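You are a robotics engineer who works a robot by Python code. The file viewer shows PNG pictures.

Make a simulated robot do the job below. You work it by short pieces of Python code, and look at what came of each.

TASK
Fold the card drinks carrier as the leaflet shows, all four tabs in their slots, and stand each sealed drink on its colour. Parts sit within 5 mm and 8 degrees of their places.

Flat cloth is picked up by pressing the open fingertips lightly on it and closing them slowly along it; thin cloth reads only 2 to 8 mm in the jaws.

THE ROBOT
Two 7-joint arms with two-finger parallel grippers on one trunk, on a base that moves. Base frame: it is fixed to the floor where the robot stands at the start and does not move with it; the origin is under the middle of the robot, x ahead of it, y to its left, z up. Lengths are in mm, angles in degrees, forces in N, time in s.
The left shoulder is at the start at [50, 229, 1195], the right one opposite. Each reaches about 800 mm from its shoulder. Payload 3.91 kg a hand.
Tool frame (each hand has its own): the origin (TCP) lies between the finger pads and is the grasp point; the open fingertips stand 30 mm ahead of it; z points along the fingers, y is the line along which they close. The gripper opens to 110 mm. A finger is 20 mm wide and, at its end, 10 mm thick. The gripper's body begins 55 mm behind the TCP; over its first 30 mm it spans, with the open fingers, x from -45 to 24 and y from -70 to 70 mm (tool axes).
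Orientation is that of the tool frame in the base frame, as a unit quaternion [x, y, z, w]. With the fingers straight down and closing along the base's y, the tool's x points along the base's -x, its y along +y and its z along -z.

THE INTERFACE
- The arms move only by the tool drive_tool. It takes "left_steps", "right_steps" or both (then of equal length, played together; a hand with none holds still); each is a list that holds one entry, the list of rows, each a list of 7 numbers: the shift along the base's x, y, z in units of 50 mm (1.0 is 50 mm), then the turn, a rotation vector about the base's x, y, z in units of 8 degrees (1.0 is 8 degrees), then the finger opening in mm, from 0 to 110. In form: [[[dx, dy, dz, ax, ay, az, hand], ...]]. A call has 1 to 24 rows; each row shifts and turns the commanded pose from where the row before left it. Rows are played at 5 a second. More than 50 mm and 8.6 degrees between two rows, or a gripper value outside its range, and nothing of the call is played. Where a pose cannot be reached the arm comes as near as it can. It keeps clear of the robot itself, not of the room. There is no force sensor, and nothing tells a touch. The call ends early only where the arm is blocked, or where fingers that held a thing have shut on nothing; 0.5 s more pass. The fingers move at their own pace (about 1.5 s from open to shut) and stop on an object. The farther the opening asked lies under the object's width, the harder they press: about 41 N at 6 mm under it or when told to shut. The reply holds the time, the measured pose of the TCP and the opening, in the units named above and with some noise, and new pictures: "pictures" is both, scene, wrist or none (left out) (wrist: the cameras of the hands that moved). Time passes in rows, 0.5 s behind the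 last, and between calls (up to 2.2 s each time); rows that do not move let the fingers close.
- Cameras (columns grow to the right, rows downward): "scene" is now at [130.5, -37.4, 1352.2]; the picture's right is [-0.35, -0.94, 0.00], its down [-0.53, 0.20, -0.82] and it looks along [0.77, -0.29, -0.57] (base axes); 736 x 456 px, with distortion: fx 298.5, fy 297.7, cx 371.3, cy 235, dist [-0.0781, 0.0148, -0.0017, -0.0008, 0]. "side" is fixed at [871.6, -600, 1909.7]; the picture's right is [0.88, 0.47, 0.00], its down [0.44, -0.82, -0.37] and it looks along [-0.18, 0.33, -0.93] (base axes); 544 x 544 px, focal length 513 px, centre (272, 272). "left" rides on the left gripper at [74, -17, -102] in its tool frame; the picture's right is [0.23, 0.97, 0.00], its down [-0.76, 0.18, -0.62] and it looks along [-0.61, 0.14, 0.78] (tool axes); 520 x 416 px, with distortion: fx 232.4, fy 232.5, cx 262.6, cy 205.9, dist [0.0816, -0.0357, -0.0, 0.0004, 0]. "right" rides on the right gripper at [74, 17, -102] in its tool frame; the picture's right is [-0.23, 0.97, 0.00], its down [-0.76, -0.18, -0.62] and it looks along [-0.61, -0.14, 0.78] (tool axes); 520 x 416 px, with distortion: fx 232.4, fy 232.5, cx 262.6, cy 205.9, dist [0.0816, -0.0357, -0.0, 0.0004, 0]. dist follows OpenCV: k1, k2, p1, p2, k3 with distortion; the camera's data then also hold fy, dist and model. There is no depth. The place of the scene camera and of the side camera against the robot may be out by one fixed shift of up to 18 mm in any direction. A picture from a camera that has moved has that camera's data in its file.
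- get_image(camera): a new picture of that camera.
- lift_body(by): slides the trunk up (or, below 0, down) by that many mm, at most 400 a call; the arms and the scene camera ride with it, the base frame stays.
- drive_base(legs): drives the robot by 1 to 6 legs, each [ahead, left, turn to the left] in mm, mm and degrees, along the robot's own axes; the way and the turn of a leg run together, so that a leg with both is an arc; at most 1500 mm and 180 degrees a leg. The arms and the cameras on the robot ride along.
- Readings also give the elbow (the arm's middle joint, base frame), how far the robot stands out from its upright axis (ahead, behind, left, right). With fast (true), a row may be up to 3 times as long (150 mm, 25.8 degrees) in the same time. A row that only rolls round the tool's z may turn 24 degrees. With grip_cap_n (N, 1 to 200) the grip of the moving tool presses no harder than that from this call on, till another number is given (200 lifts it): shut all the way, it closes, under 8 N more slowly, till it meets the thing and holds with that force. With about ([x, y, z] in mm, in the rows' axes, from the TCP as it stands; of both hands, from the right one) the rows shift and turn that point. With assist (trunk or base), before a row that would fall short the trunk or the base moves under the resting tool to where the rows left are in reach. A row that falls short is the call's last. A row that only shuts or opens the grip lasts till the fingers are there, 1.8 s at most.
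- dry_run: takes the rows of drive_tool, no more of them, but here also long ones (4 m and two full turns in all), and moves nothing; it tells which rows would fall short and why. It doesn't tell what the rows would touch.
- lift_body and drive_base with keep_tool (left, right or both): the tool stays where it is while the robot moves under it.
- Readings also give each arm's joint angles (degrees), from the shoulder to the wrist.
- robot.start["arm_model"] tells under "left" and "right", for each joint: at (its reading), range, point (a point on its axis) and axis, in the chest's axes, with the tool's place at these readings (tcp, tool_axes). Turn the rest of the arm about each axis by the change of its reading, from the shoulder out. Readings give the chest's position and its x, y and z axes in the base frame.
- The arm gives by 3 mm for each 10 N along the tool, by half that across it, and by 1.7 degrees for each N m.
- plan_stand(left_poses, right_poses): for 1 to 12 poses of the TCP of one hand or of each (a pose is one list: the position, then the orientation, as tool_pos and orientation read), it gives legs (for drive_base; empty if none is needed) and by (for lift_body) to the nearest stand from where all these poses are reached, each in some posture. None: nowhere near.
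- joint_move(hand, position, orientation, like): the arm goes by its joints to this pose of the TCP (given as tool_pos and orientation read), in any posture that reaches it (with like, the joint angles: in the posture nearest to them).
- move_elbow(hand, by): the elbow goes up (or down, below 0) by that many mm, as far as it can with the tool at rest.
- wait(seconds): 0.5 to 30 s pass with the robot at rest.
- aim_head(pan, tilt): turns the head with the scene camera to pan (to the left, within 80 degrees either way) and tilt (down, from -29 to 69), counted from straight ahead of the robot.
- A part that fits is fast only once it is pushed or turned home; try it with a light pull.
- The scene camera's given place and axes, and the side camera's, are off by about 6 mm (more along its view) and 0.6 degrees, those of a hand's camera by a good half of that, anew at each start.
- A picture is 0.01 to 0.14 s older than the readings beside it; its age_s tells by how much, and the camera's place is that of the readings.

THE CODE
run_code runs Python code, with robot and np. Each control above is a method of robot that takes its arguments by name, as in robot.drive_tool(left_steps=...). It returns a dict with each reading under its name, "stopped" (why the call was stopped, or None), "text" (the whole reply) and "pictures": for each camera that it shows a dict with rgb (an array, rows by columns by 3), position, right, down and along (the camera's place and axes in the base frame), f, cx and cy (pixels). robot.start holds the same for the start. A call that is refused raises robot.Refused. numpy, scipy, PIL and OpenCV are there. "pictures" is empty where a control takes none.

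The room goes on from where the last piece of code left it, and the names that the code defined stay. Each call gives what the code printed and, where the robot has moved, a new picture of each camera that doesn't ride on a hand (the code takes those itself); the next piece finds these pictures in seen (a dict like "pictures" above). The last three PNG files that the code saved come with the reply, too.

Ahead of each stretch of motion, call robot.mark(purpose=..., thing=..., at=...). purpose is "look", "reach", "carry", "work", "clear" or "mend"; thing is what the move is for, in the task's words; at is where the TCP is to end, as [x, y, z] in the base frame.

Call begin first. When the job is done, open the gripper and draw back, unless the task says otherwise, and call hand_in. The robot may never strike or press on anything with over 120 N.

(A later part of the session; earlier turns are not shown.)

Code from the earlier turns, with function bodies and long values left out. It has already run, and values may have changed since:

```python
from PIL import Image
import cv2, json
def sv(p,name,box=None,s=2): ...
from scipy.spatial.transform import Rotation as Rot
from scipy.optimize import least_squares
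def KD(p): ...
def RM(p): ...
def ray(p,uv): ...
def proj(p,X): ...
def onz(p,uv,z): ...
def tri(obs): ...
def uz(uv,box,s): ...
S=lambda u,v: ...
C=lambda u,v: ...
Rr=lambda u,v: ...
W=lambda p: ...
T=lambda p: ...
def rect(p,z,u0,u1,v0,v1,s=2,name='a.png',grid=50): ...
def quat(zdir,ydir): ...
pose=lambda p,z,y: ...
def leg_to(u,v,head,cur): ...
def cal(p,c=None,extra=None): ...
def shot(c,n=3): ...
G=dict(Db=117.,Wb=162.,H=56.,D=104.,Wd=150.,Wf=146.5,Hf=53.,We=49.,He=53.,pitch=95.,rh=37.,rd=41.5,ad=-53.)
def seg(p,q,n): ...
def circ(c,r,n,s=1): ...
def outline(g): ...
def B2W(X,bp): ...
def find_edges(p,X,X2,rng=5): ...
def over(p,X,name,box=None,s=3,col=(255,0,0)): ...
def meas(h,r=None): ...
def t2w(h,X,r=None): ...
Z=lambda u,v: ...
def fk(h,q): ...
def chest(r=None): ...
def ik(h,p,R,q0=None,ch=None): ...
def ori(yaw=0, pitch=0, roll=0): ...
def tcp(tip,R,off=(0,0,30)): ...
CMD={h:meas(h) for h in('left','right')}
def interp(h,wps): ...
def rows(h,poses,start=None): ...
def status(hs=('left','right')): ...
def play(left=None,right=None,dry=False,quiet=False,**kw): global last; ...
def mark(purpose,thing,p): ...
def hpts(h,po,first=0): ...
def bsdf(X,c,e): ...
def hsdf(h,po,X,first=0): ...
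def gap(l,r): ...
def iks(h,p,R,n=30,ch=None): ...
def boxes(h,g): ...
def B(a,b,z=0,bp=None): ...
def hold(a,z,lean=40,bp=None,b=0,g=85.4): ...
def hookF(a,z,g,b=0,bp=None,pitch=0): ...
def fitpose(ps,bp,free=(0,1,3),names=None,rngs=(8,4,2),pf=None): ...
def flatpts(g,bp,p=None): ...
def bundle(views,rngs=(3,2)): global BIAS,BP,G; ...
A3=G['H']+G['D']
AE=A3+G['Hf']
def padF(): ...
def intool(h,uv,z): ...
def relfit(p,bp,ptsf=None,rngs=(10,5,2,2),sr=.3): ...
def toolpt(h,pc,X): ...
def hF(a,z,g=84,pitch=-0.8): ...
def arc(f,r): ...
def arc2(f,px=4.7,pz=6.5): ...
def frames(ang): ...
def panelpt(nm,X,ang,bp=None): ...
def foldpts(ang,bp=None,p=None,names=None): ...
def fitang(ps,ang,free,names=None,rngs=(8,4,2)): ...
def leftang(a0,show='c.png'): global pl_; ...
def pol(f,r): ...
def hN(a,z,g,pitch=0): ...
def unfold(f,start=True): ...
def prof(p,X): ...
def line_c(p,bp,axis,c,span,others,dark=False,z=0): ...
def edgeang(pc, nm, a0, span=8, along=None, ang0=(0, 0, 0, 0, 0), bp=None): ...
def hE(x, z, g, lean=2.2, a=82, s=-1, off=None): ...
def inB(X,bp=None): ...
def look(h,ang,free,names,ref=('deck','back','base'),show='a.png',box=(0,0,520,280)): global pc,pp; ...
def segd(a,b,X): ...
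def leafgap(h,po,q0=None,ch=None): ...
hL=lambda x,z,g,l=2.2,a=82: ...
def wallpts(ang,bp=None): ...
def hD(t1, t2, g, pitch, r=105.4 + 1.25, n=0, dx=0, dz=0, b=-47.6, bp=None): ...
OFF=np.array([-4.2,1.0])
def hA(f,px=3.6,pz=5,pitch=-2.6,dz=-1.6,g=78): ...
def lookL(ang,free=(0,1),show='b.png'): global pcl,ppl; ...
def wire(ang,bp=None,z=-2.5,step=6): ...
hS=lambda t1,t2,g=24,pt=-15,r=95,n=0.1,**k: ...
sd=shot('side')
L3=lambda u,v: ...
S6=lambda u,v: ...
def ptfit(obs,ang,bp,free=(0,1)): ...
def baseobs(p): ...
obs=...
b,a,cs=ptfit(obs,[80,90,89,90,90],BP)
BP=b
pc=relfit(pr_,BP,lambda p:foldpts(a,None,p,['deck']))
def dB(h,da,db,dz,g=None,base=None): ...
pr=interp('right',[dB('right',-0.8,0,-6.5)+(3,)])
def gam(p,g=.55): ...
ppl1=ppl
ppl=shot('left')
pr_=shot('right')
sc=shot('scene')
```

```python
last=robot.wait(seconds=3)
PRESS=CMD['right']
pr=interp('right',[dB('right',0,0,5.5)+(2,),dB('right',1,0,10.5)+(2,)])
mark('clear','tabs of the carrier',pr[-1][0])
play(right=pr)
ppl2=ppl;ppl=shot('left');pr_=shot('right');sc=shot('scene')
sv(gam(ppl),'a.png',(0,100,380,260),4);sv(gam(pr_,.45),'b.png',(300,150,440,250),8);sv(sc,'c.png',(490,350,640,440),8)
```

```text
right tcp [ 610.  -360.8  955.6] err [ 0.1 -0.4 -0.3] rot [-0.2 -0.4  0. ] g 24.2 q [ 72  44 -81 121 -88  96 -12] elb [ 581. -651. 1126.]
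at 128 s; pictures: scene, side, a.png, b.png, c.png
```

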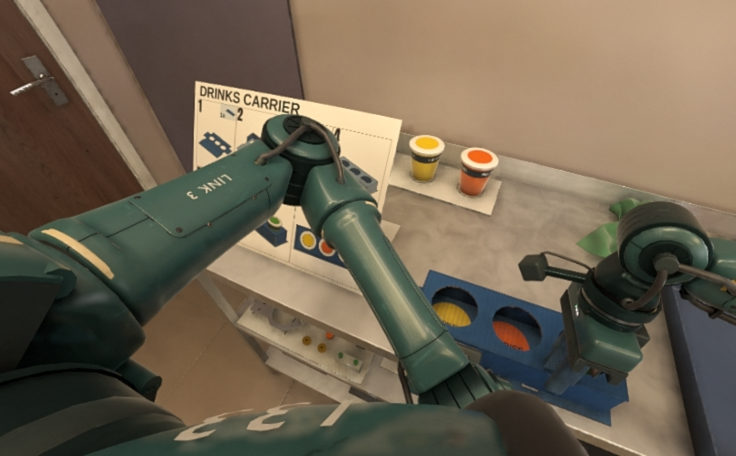

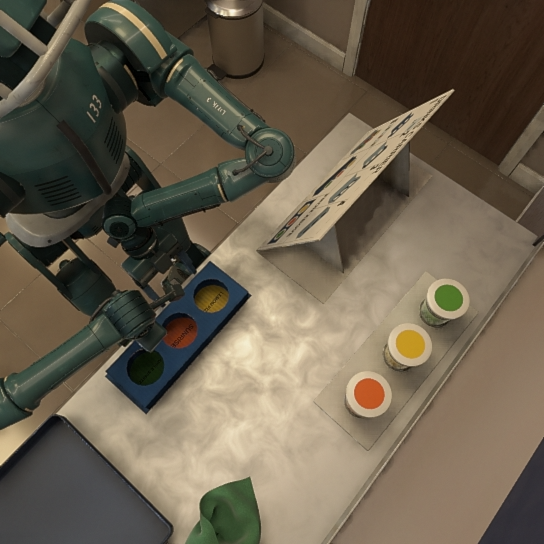

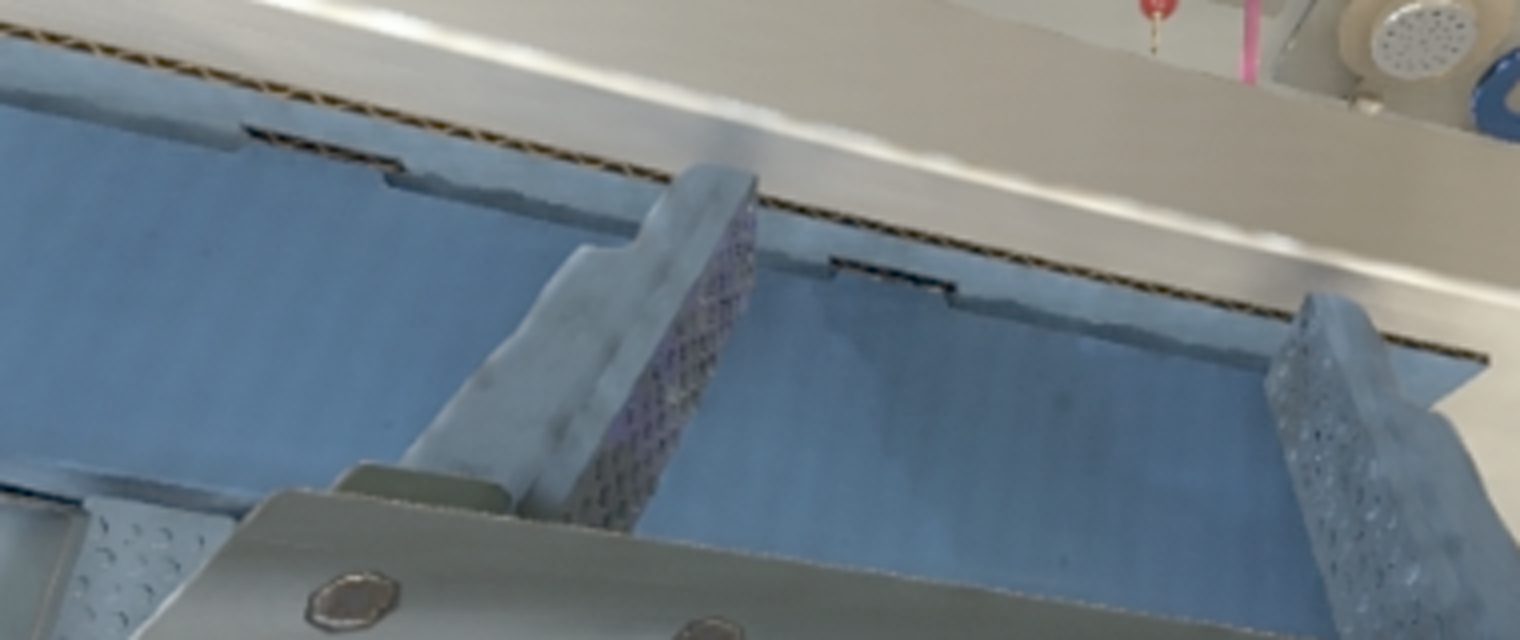

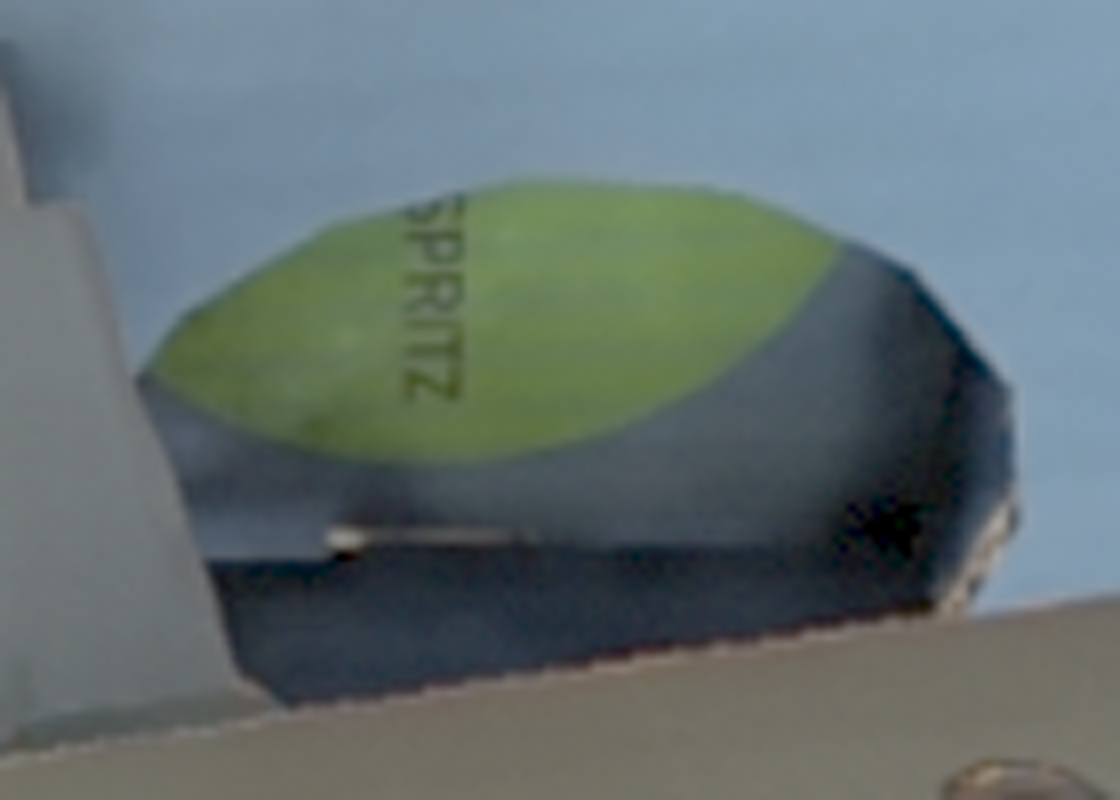

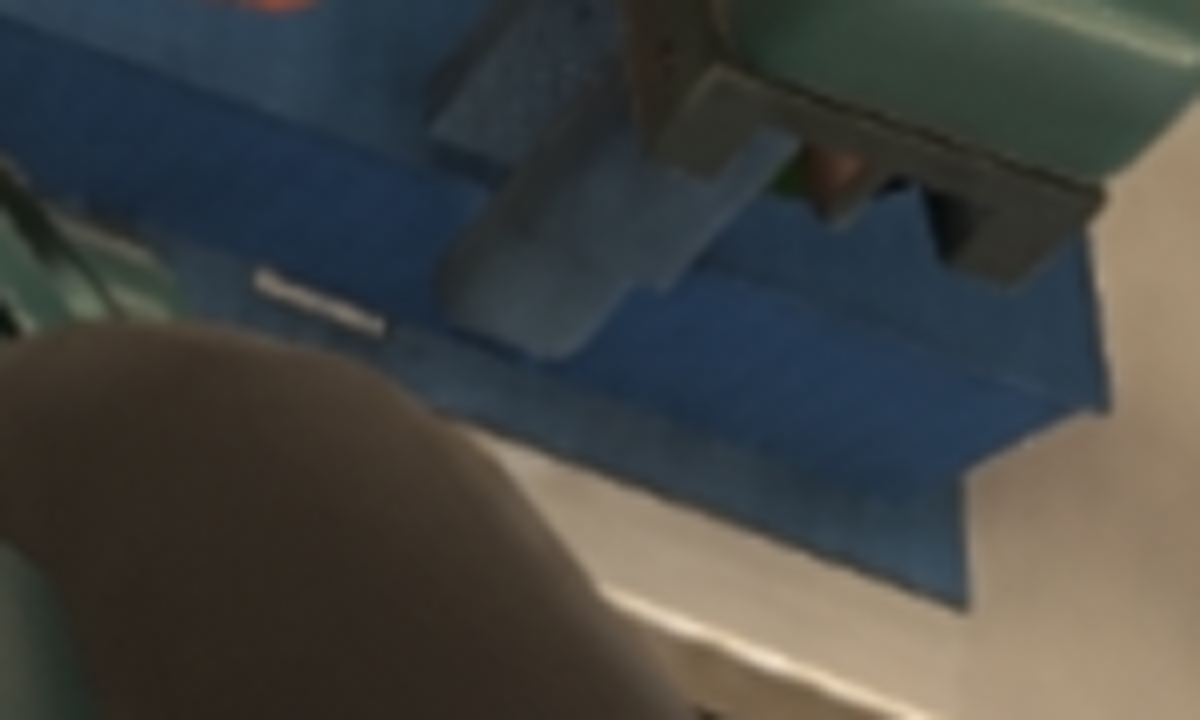

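```python
pr=interp('right',[dB('right',6,0,17,base=PRESS)+(2,),dB('right',1.2,0,6.5,base=PRESS)+(3,),dB('right',0,0,-7,base=PRESS)+(4,)])
mark('work','tabs of the carrier',pr[-1][0])
play(right=pr)
ppl3=ppl;ppl=shot('left',6);pr_=shot('right');sc=shot('scene')
ims=[cv2.resize(gam(p)[105:160,40:120],None,fx=8,fy=8,interpolation=cv2.INTER_CUBIC) for p in (ppl1,ppl2,ppl3,ppl)]
Image.fromarray(np.vstack([np.hstack(ims[:2]),np.hstack(ims[2:])])).save('a.png')
ims=[cv2.resize(gam(p)[195:250,0:80],None,fx=8,fy=8,interpolation=cv2.INTER_CUBIC) for p in (ppl1,ppl2,ppl3,ppl)]
Image.fromarray(np.vstack([np.hstack(ims[:2]),np.hstack(ims[2:])])).save('b.png')
sv(sc,'c.png',(490,350,640,440),8)
```

```text
right tcp [ 608.  -361.8  951.5] err [-0.9 -1.4 13.1] rot [-0.1 -0.7  0. ] g 22.7 q [ 72  44 -82 121 -90  96 -12] elb [ 576. -651. 1122.]
at 130 s; pictures: scene, side, a.png, b.png, c.png
```

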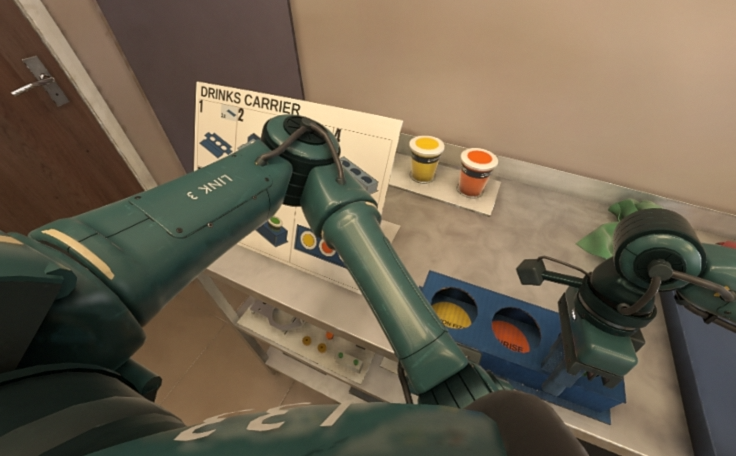

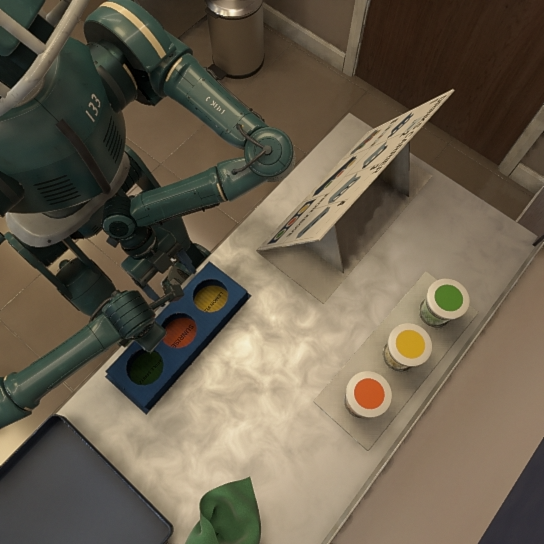

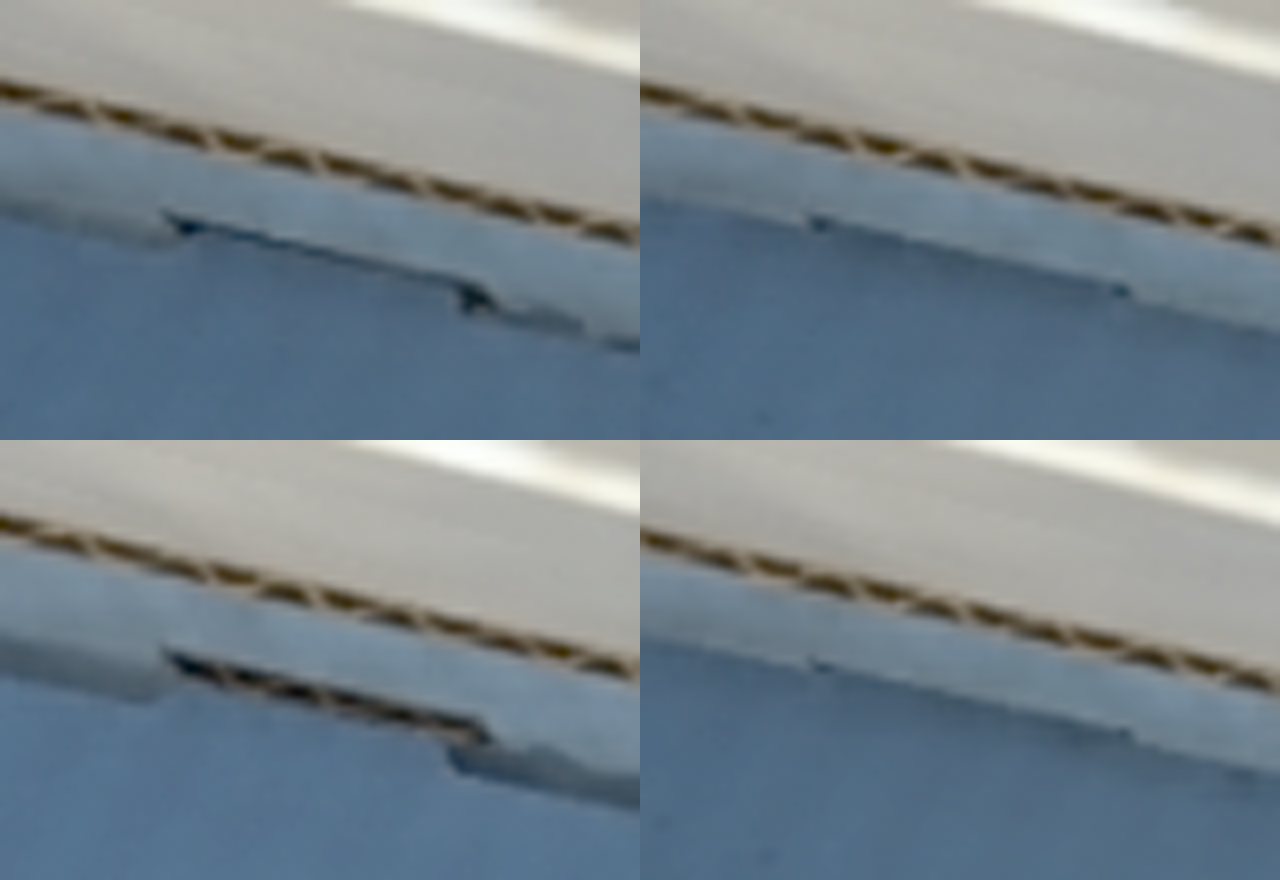

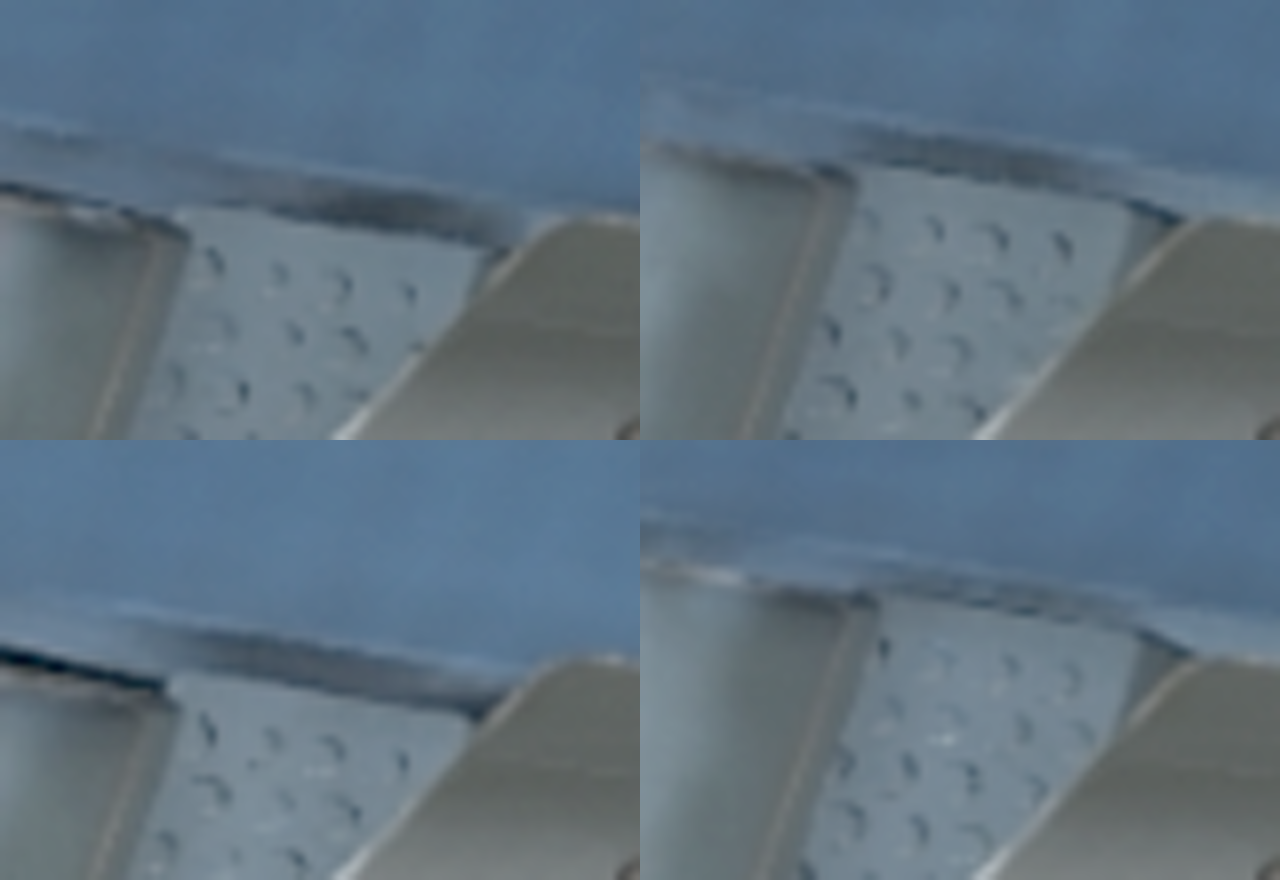

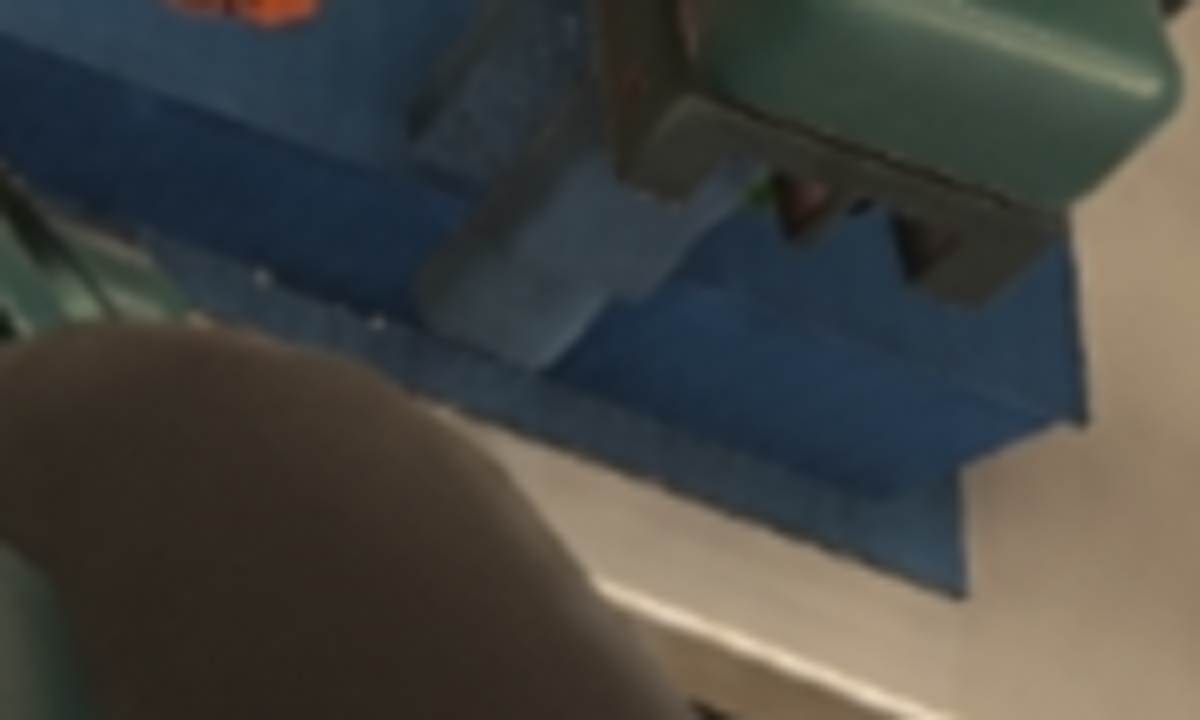

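```python
pr=interp('right',[dB('right',0,0,4.5,base=PRESS)+(3,),dB('right',0,0,9,base=PRESS)+(3,)])
mark('clear','tabs of the carrier',pr[-1][0])
play(right=pr)
ppl4=ppl;ppl=shot('left',6);pr_=shot('right');sc=shot('scene')
sv(gam(ppl),'a.png',(0,100,380,260),4)
```

```text
right tcp [ 607.3 -362.1  954.2] err [-1.6 -1.6 -0.2] rot [0.1 0.  0.1] g 24.2 q [ 72  44 -81 121 -88  96 -12] elb [ 579. -649. 1124.]
at 131 s; pictures: scene, side, a.png
```

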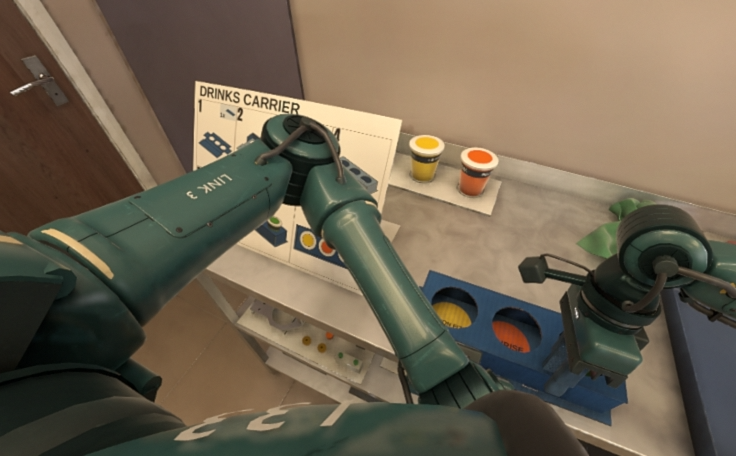

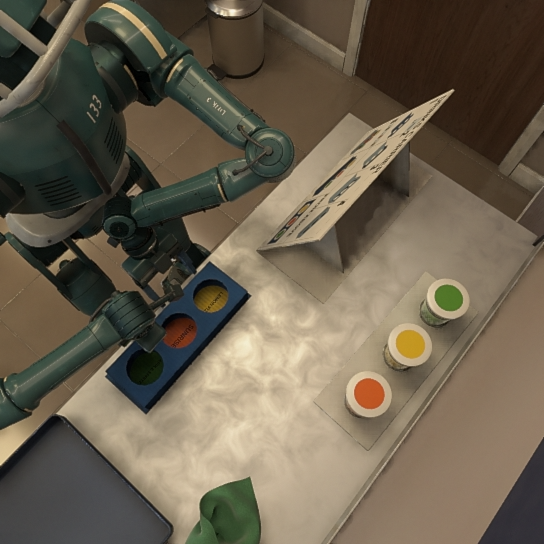

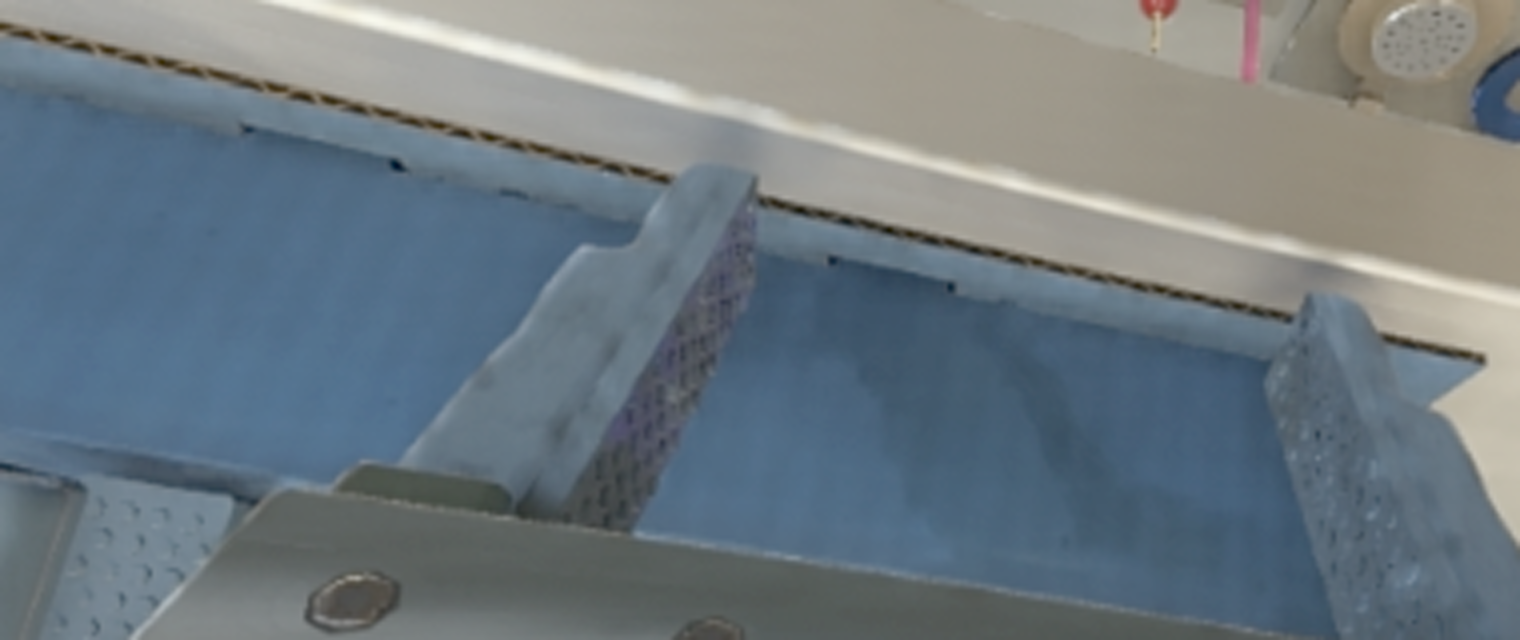

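```python
pr=interp('right',[dB('right',1,0,13,base=PRESS)+(2,)])
mark('clear','tabs of the carrier',pr[-1][0])
play(right=pr)
ppl5=ppl;ppl=shot('left',6);pr_=shot('right');sc=shot('scene')
sv(gam(ppl),'a.png',(0,100,380,260),4)
```

```text
right tcp [ 609.7 -361.1  958.8] err [-0.3 -0.7  0.4] rot [ 0.1 -0.1  0.1] g 24.2 q [ 72  44 -81 121 -88  97 -12] elb [ 580. -651. 1128.]
at 132 s; pictures: scene, side, a.png
```

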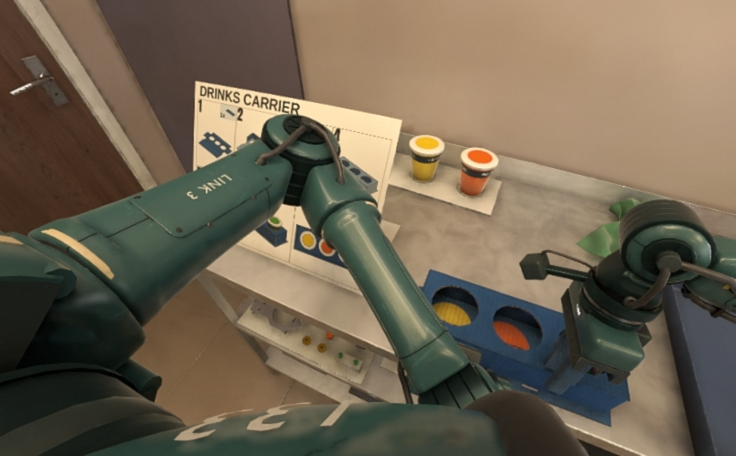

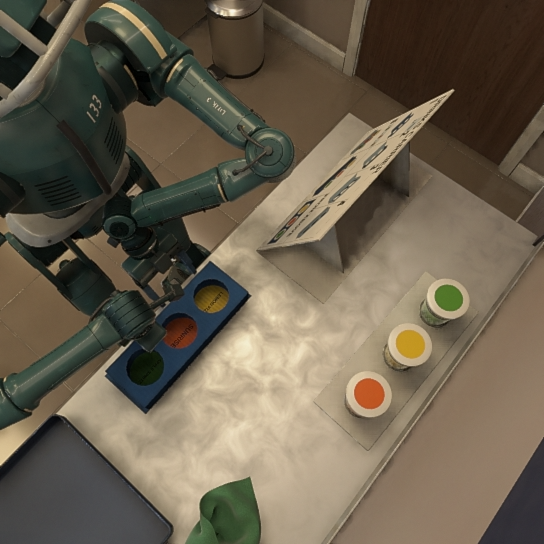

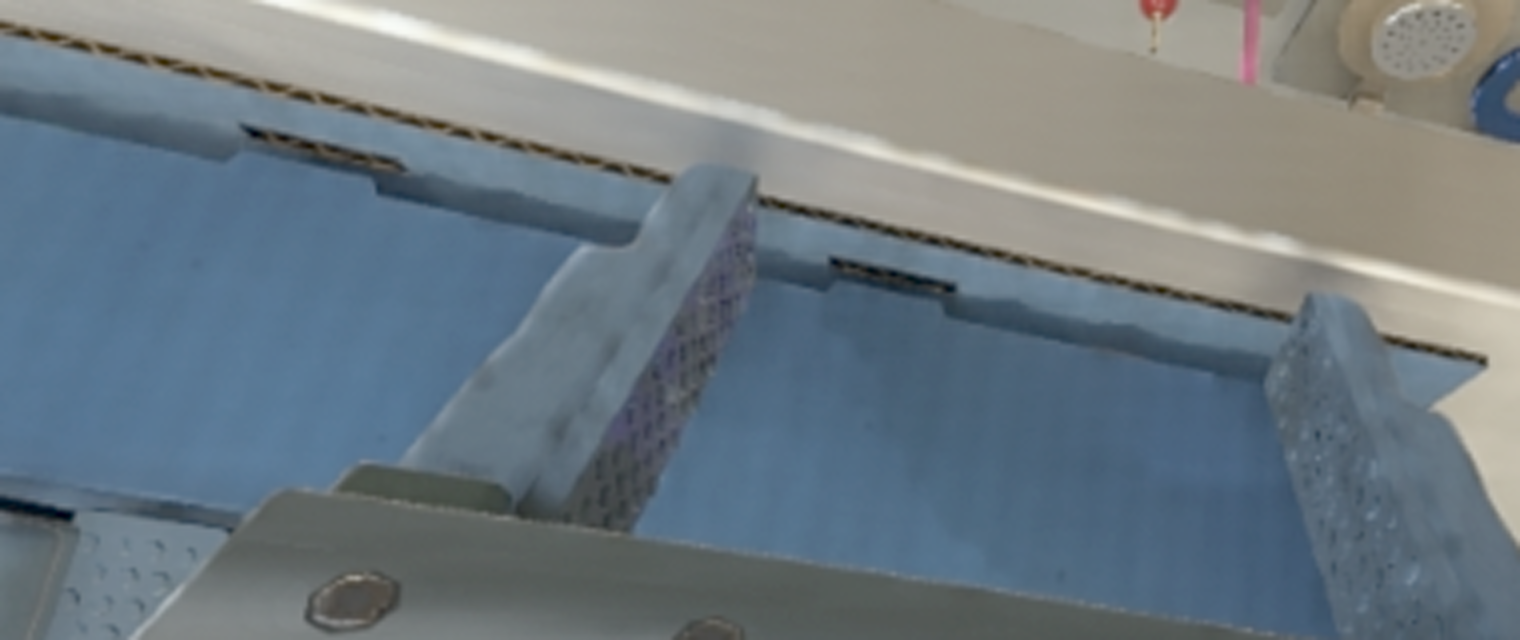

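```python
def shift(p,q,box):
    f=lambda x:cv2.GaussianBlur(cv2.cvtColor(x['rgb'],cv2.COLOR_RGB2GRAY)[box[1]:box[3],box[0]:box[2]].astype('f4'),(0,0),1)
    M=np.eye(2,3,dtype='f4');cv2.findTransformECC(f(p),f(q),M,cv2.MOTION_TRANSLATION,(3,100,1e-6),None,1);return np.round(M[:,2],2).tolist()
ref=ppl
for t in (3,7,20):
    last=robot.wait(seconds=t);q=shot('left',6)
    print(last['clock'],'finger',shift(ref,q,(0,215,45,260)),'base',shift(ref,q,(30,105,130,130)),meas('right')[0])
```

```text
135.2 finger [-0.05000000074505806, 0.4699999988079071] base [0.019999999552965164, 0.23000000417232513] [ 609.7 -361.1  958.8]
142.2 finger [-0.009999999776482582, 0.44999998807907104] base [-0.05000000074505806, 0.2199999988079071] [ 609.7 -361.1  958.8]
162.2 finger [-0.029999999329447746, 0.36000001430511475] base [0.10999999940395355, 0.28999999165534973] [ 609.7 -361.1  958.8]
at 162 s; pictures: scene, side
```

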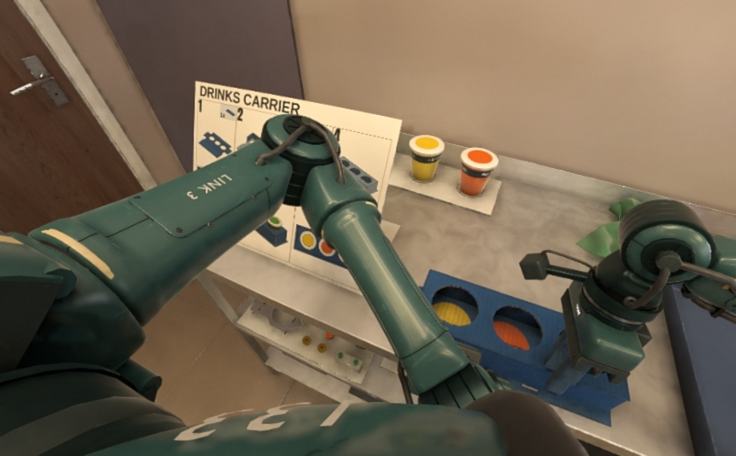

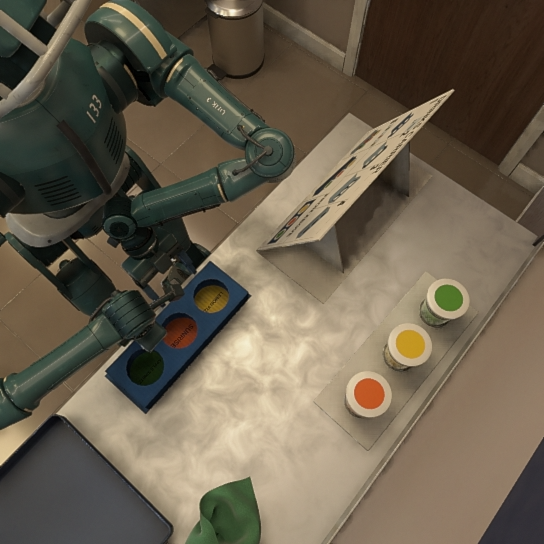

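```python
def cpt(t1,t2,r,n):
    th=np.radians(t1+t2);return np.array([G['H']*np.cos(np.radians(t1))+r*np.cos(th)+n*np.sin(th),-1.25+G['H']*np.sin(np.radians(t1))+r*np.sin(th)-n*np.cos(th)])
OLP=np.array([0.5,-0.5,-1.6])
def lP(t1,t2,pitch,r=6,dx=0,dz=0,b=85,g=85.4):
    x,z=cpt(t1,t2,r,1.25);R=ori(BP[3],pitch);return (tcp(B(x+dx,b,z+dz)+OLP,R,(9.5,0,33)),R,g)
def rN(t1,t2,pitch,g=80,dx=0,dz=0,t3=89,ov=10):
    # near pad on the front flap's tab, ov mm above the fingertip
    x,_,z=inB(panelpt('front',[[AE+2.3,0,-1.25]],[t1,t2,t3,90,90]))[0]
    R=ori(-90+BP[3],pitch);return (tcp(B(x+dx+OFF[0],-47.6,z+dz+OFF[1]-3),R,(0,-g/2,33-ov)),R,g)
def lidpts(ang):
    d=panelpt('deck',[[a_,b_,-1.25] for a_ in np.linspace(75,A3,8) for b_ in np.linspace(-150,150,31)],ang);return np.vstack(wallpts(ang)+[d])
for t1,t2,pl_,pr2 in ((90,50,-10,18),(110,25,-15,15),(135,-5,-15,12),(150,-32,-15,8),(160,-52,-15,5)):
    l=lP(t1,t2,pl_);r=rN(t1,t2,pr2);an=[t1,t2,89,90,90];X=lidpts(an)
    print(t1,t2,'hands',gap(l,r),'lid-left body',round(hsdf('left',l,X,4).min()),'lid-right body',round(hsdf('right',r,X,4).min()),'corner',inB(panelpt('endL',[[58.1,203.5,-1.25]],an))[0],leafgap('left',l),ik('right',*r[:2])[::3])
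print(gap(lP(88.7,91.3,8),PRESS),inB(PRESS[0]+PRESS[1].apply([0,12,33])))
```

```text
90 50 hands 20.8 lid-left body 69 lid-right body 44 corner [-36.6 150.2  14.9] {'e': 0.0, 'fore': 103, 'hand': 106, 'q': [77.0, 10.0, -83.0, 81.0, -94.0, 96.0, -110.0], 'el': [624.0, 44.0, 1129.0]} (array([  73.2,   45.9,  -83.5,  139.8, -119.9,   96.5,    1.6]), array([ 565.6, -360.6, 1154. ]))
110 25 hands 25.6 lid-left body 69 lid-right body 45 corner [-58.7 150.2  14.9] {'e': 0.0, 'fore': 100, 'hand': 107, 'q': [75.0, 10.0, -82.0, 81.0, -91.0, 98.0, -110.0], 'el': [622.0, 42.0, 1119.0]} (array([  73.8,   45.9,  -82.4,  141. , -115.3,   97.5,    2.8]), array([ 560.8, -361. , 1162. ]))
135 -5 hands 17.8 lid-left body 64 lid-right body 47 corner [-81.7 150.2   5.7] {'e': 0.0, 'fore': 104, 'hand': 107, 'q': [74.0, 11.0, -84.0, 85.0, -92.0, 97.0, -107.0], 'el': [619.0, 49.0, 1112.0]} (array([  73. ,   45.9,  -82.5,  141.9, -113. ,   97.6,    3.9]), array([ 555.6, -361.5, 1159.6]))
150 -32 hands 11.2 lid-left body 49 lid-right body 53 corner [-96.2 150.2   3.9] {'e': 0.0, 'fore': 103, 'hand': 107, 'q': [73.0, 12.0, -85.0, 87.0, -92.0, 95.0, -106.0], 'el': [617.0, 52.0, 1107.0]} (array([  74.8,   45.9,  -80.8,  138.8, -106.4,   97.2,    1.3]), array([ 573.9, -361.4, 1170.1]))
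160 -52 hands 22.5 lid-left body 36 lid-right body 60 corner [-103.4  150.2    4. ] {'e': 0.0, 'fore': 102, 'hand': 107, 'q': [72.0, 12.0, -86.0, 87.0, -93.0, 94.0, -106.0], 'el': [616.0, 52.0, 1104.0]} (array([  76. ,   45.7,  -79.8,  134.9, -101.9,   96.9,   -1.9]), array([ 594.4, -361.1, 1176.8]))
0.2 [-102.9  -46.5   48.9]
at 162 s; pictures: none, as the robot has not moved
```

```python
print(G,BP,OLP,OFF)
status()
s1=shot('scene');s2=shot('side');s3=shot('left')
from PIL import Image
Image.fromarray(s1['rgb']).resize((1472,912)).save('a.png');Image.fromarray(s2['rgb']).resize((1088,1088)).save('b.png');Image.fromarray(s3['rgb']).resize((1040,832)).save('c.png')
```

```text
{'Db': np.float64(117.22571156542908), 'Wb': np.float64(162.1447075756157), 'H': np.float64(55.027733009516865), 'D': 105.4, 'Wd': np.float64(150.18191403621532), 'Wf': np.float64(147.21203852948685), 'Hf': np.float64(53.42522835259871), 'We': np.float64(49.5706405270388), 'He': np.float64(53.344593834622714), 'pitch': np.float64(95.2293494123501), 'rh': np.float64(36.33245487437968), 'rd': np.float64(41.157750306517535), 'ad': -52.7} [ 713.6 -310.8  861.6    1.5] [ 0.5 -0.5 -1.6] [-4.2  1. ]
left tcp [ 565.9 -242.4  900.6] err [ 0.6  1.  -0.2] rot [ 0.2 -0.1  0.3] g 86.4 q [  80    3 -112  126 -134   95  -52] elb [ 630.    5. 1138.]
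right tcp [ 609.7 -361.1  958.8] err [-0.3 -0.7  0.4] rot [ 0.1 -0.1  0.1] g 24.1 q [ 72  44 -81 121 -88  97 -12] elb [ 580. -651. 1128.]
at 162 s; pictures: a.png, b.png, c.png
```

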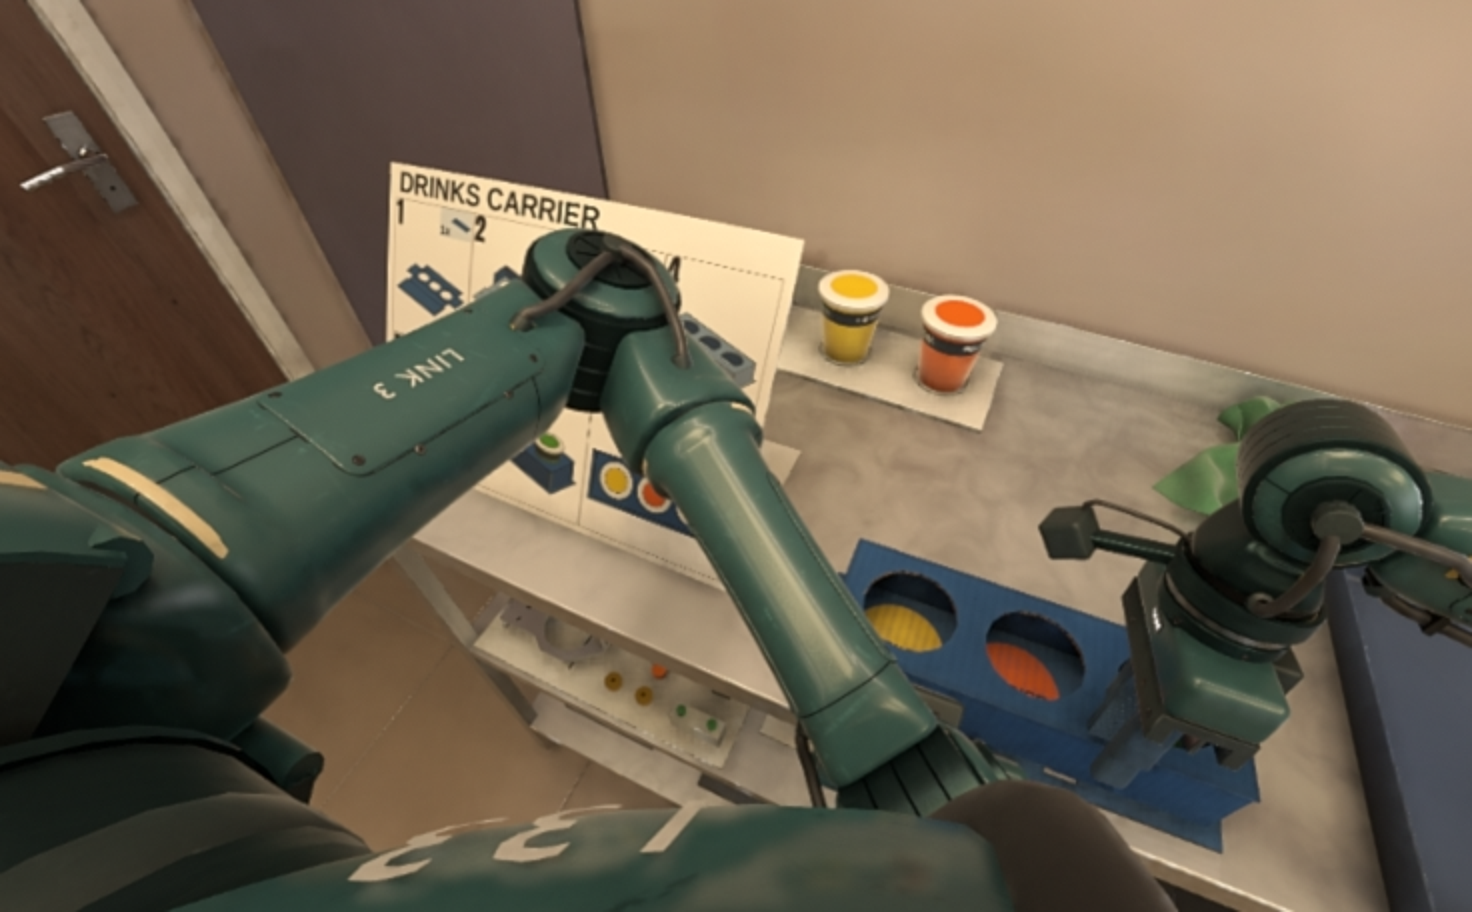

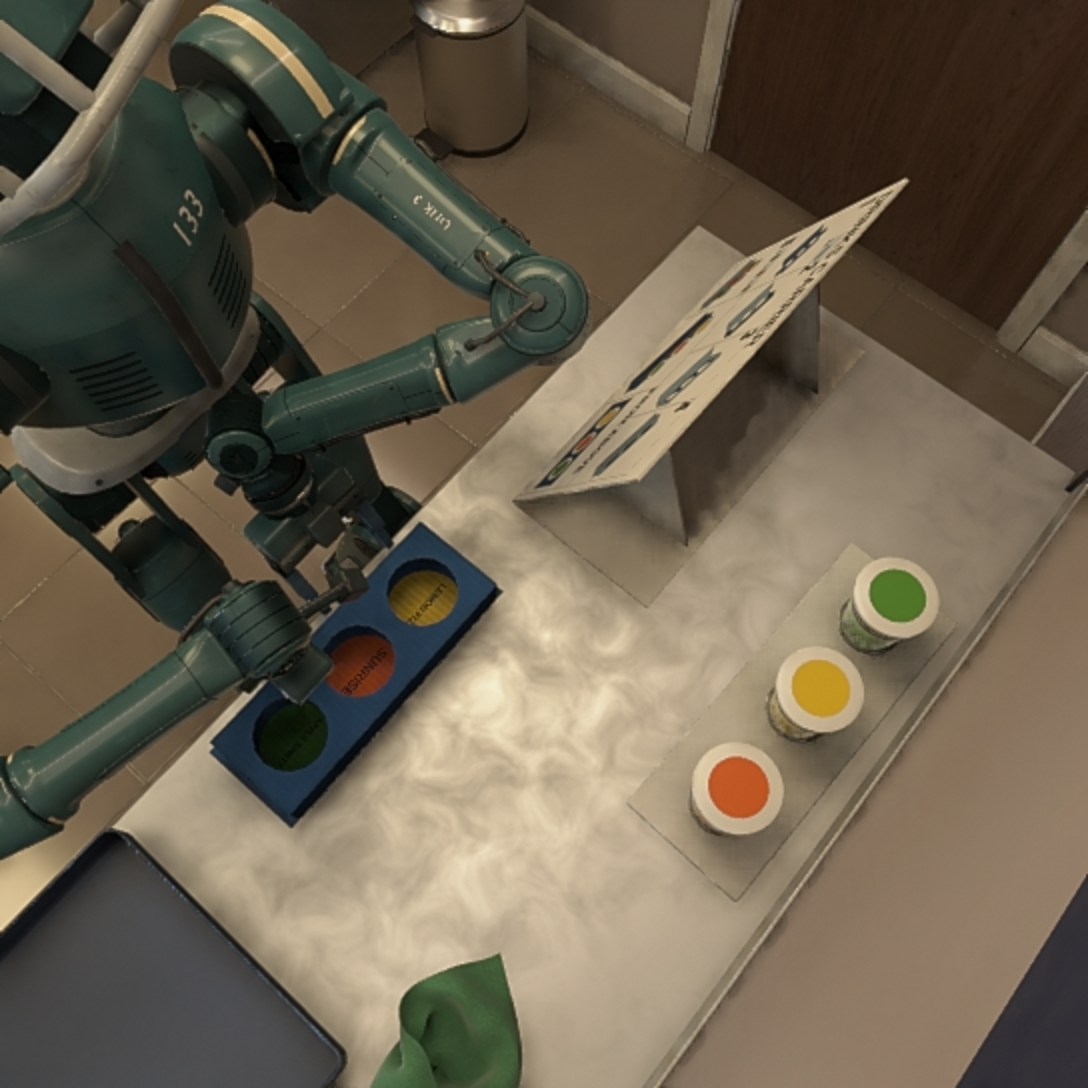

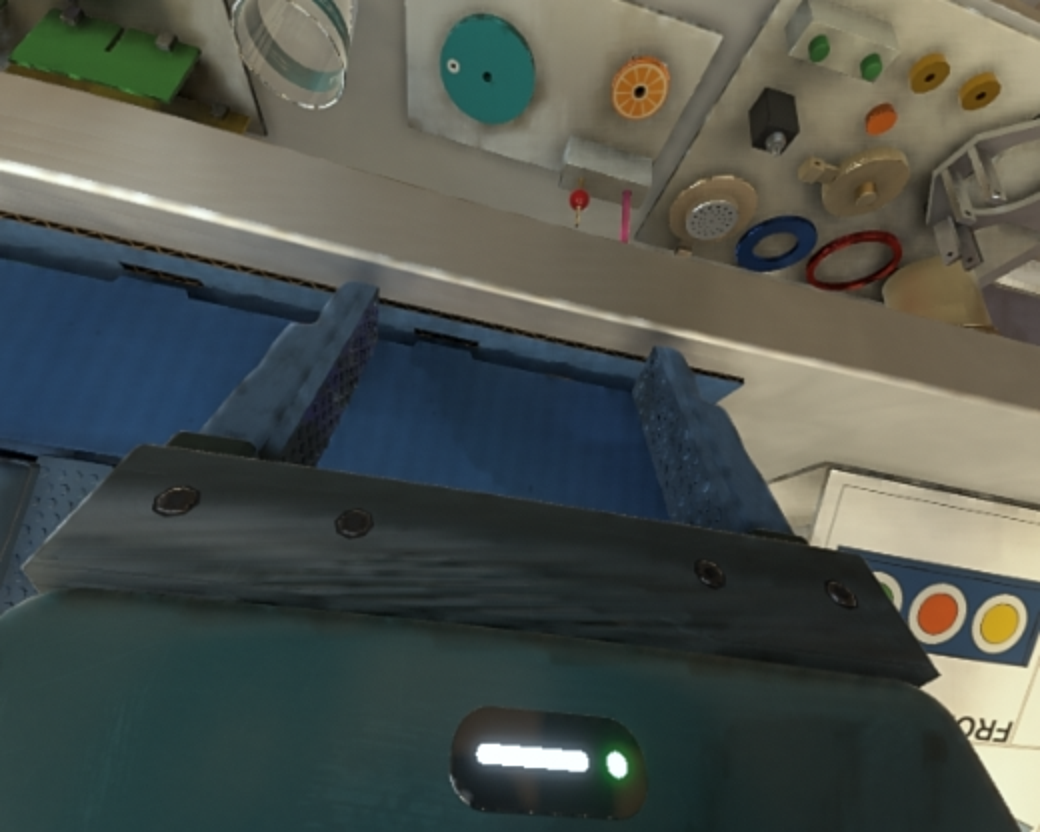

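```python
print(inB(PRESS[0]),inB(CMD['right'][0]),inB(CMD['left'][0]))
print(inB(hS(88.7,91.3,r=101.5,n=-.5)[0]))
for b in (85,92,97):
  for pt in (8,4,2):
    l=lP(88.7,91.3,pt,b=b);print(b,pt,gap(l,PRESS),gap(l,hS(88.7,91.3,r=101.5,n=-.5)),leafgap('left',l))
for t1,t2,pl in [(89,85,4),(90,75,0),(90,65,-5),(90,55,-10),(90,50,-15),(90,42,-15)]:
    l=lP(t1,t2,pl,b=95)
    print(t1,t2,[ (pt,gap(l,hS(t1,t2,24,pt,r=101.5,n=-.5))) for pt in (-15,-8,0,8)],leafgap('left',l))
sv(s3,'c.png',(40,110,280,200),6)
```

```text
[-106.   -46.8   83.8] [-105.   -46.8   96.8] [-146.4   71.3   39.2]
[-108.3  -47.8   86.3]
85 8 0.2 0.4 {'e': 0.0, 'fore': 137, 'hand': 106, 'q': [83.0, 14.0, -92.0, 99.0, -106.0, 86.0, -96.0], 'el': [624.0, 68.0, 1156.0]}
85 4 -0.8 0.2 {'e': 0.0, 'fore': 129, 'hand': 106, 'q': [81.0, 14.0, -90.0, 95.0, -103.0, 88.0, -99.0], 'el': [624.0, 64.0, 1149.0]}
85 2 -0.9 0.1 {'e': 0.0, 'fore': 125, 'hand': 106, 'q': [81.0, 13.0, -89.0, 93.0, -101.0, 89.0, -101.0], 'el': [624.0, 62.0, 1146.0]}
92 8 3.2 5.8 {'e': 0.0, 'fore': 137, 'hand': 99, 'q': [83.0, 16.0, -93.0, 99.0, -105.0, 86.0, -96.0], 'el': [623.0, 74.0, 1157.0]}
92 4 6.2 7.2 {'e': 0.0, 'fore': 128, 'hand': 99, 'q': [81.0, 15.0, -90.0, 96.0, -102.0, 88.0, -100.0], 'el': [623.0, 71.0, 1150.0]}
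92 2 6.1 7.1 {'e': 0.0, 'fore': 124, 'hand': 99, 'q': [81.0, 15.0, -89.0, 94.0, -101.0, 89.0, -101.0], 'el': [623.0, 69.0, 1147.0]}
97 8 3.2 5.8 {'e': 0.0, 'fore': 136, 'hand': 94, 'q': [83.0, 17.0, -93.0, 100.0, -105.0, 85.0, -96.0], 'el': [622.0, 79.0, 1158.0]}
97 4 11.2 12.2 {'e': 0.0, 'fore': 128, 'hand': 94, 'q': [82.0, 16.0, -91.0, 97.0, -102.0, 87.0, -100.0], 'el': [622.0, 76.0, 1151.0]}
97 2 11.1 12.1 {'e': 0.0, 'fore': 124, 'hand': 94, 'q': [81.0, 16.0, -89.0, 95.0, -101.0, 88.0, -101.0], 'el': [622.0, 73.0, 1147.0]}
89 85 [(-15, 10.2), (-8, 9.8), (0, 9.3), (8, 8.8)] {'e': 0.0, 'fore': 128, 'hand': 96, 'q': [82.0, 16.0, -90.0, 96.0, -102.0, 87.0, -100.0], 'el': [622.0, 74.0, 1151.0]}
90 75 [(-15, 5.9), (-8, 9.5), (0, 9.1), (8, 9.3)] {'e': 0.0, 'fore': 120, 'hand': 96, 'q': [80.0, 15.0, -88.0, 93.0, -99.0, 90.0, -103.0], 'el': [622.0, 69.0, 1144.0]}
90 65 [(-15, 9.6), (-8, 9.2), (0, 8.7), (8, 15.1)] {'e': 0.0, 'fore': 110, 'hand': 96, 'q': [79.0, 14.0, -86.0, 88.0, -96.0, 93.0, -107.0], 'el': [622.0, 62.0, 1136.0]}
90 55 [(-15, 10.0), (-8, 10.8), (0, 11.8), (8, 23.1)] {'e': 0.0, 'fore': 100, 'hand': 96, 'q': [77.0, 12.0, -83.0, 83.0, -94.0, 96.0, -110.0], 'el': [623.0, 53.0, 1129.0]}
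90 50 [(-15, 10.6), (-8, 11.0), (0, 17.9), (8, 33.0)] {'e': 0.0, 'fore': 91, 'hand': 97, 'q': [76.0, 10.0, -81.0, 77.0, -91.0, 99.0, -114.0], 'el': [623.0, 43.0, 1123.0]}
90 42 [(-15, 19.8), (-8, 19.8), (0, 21.9), (8, 31.0)] {'e': 0.0, 'fore': 91, 'hand': 97, 'q': [76.0, 10.0, -81.0, 77.0, -91.0, 99.0, -114.0], 'el': [623.0, 43.0, 1123.0]}
at 162 s; pictures: c.png
```

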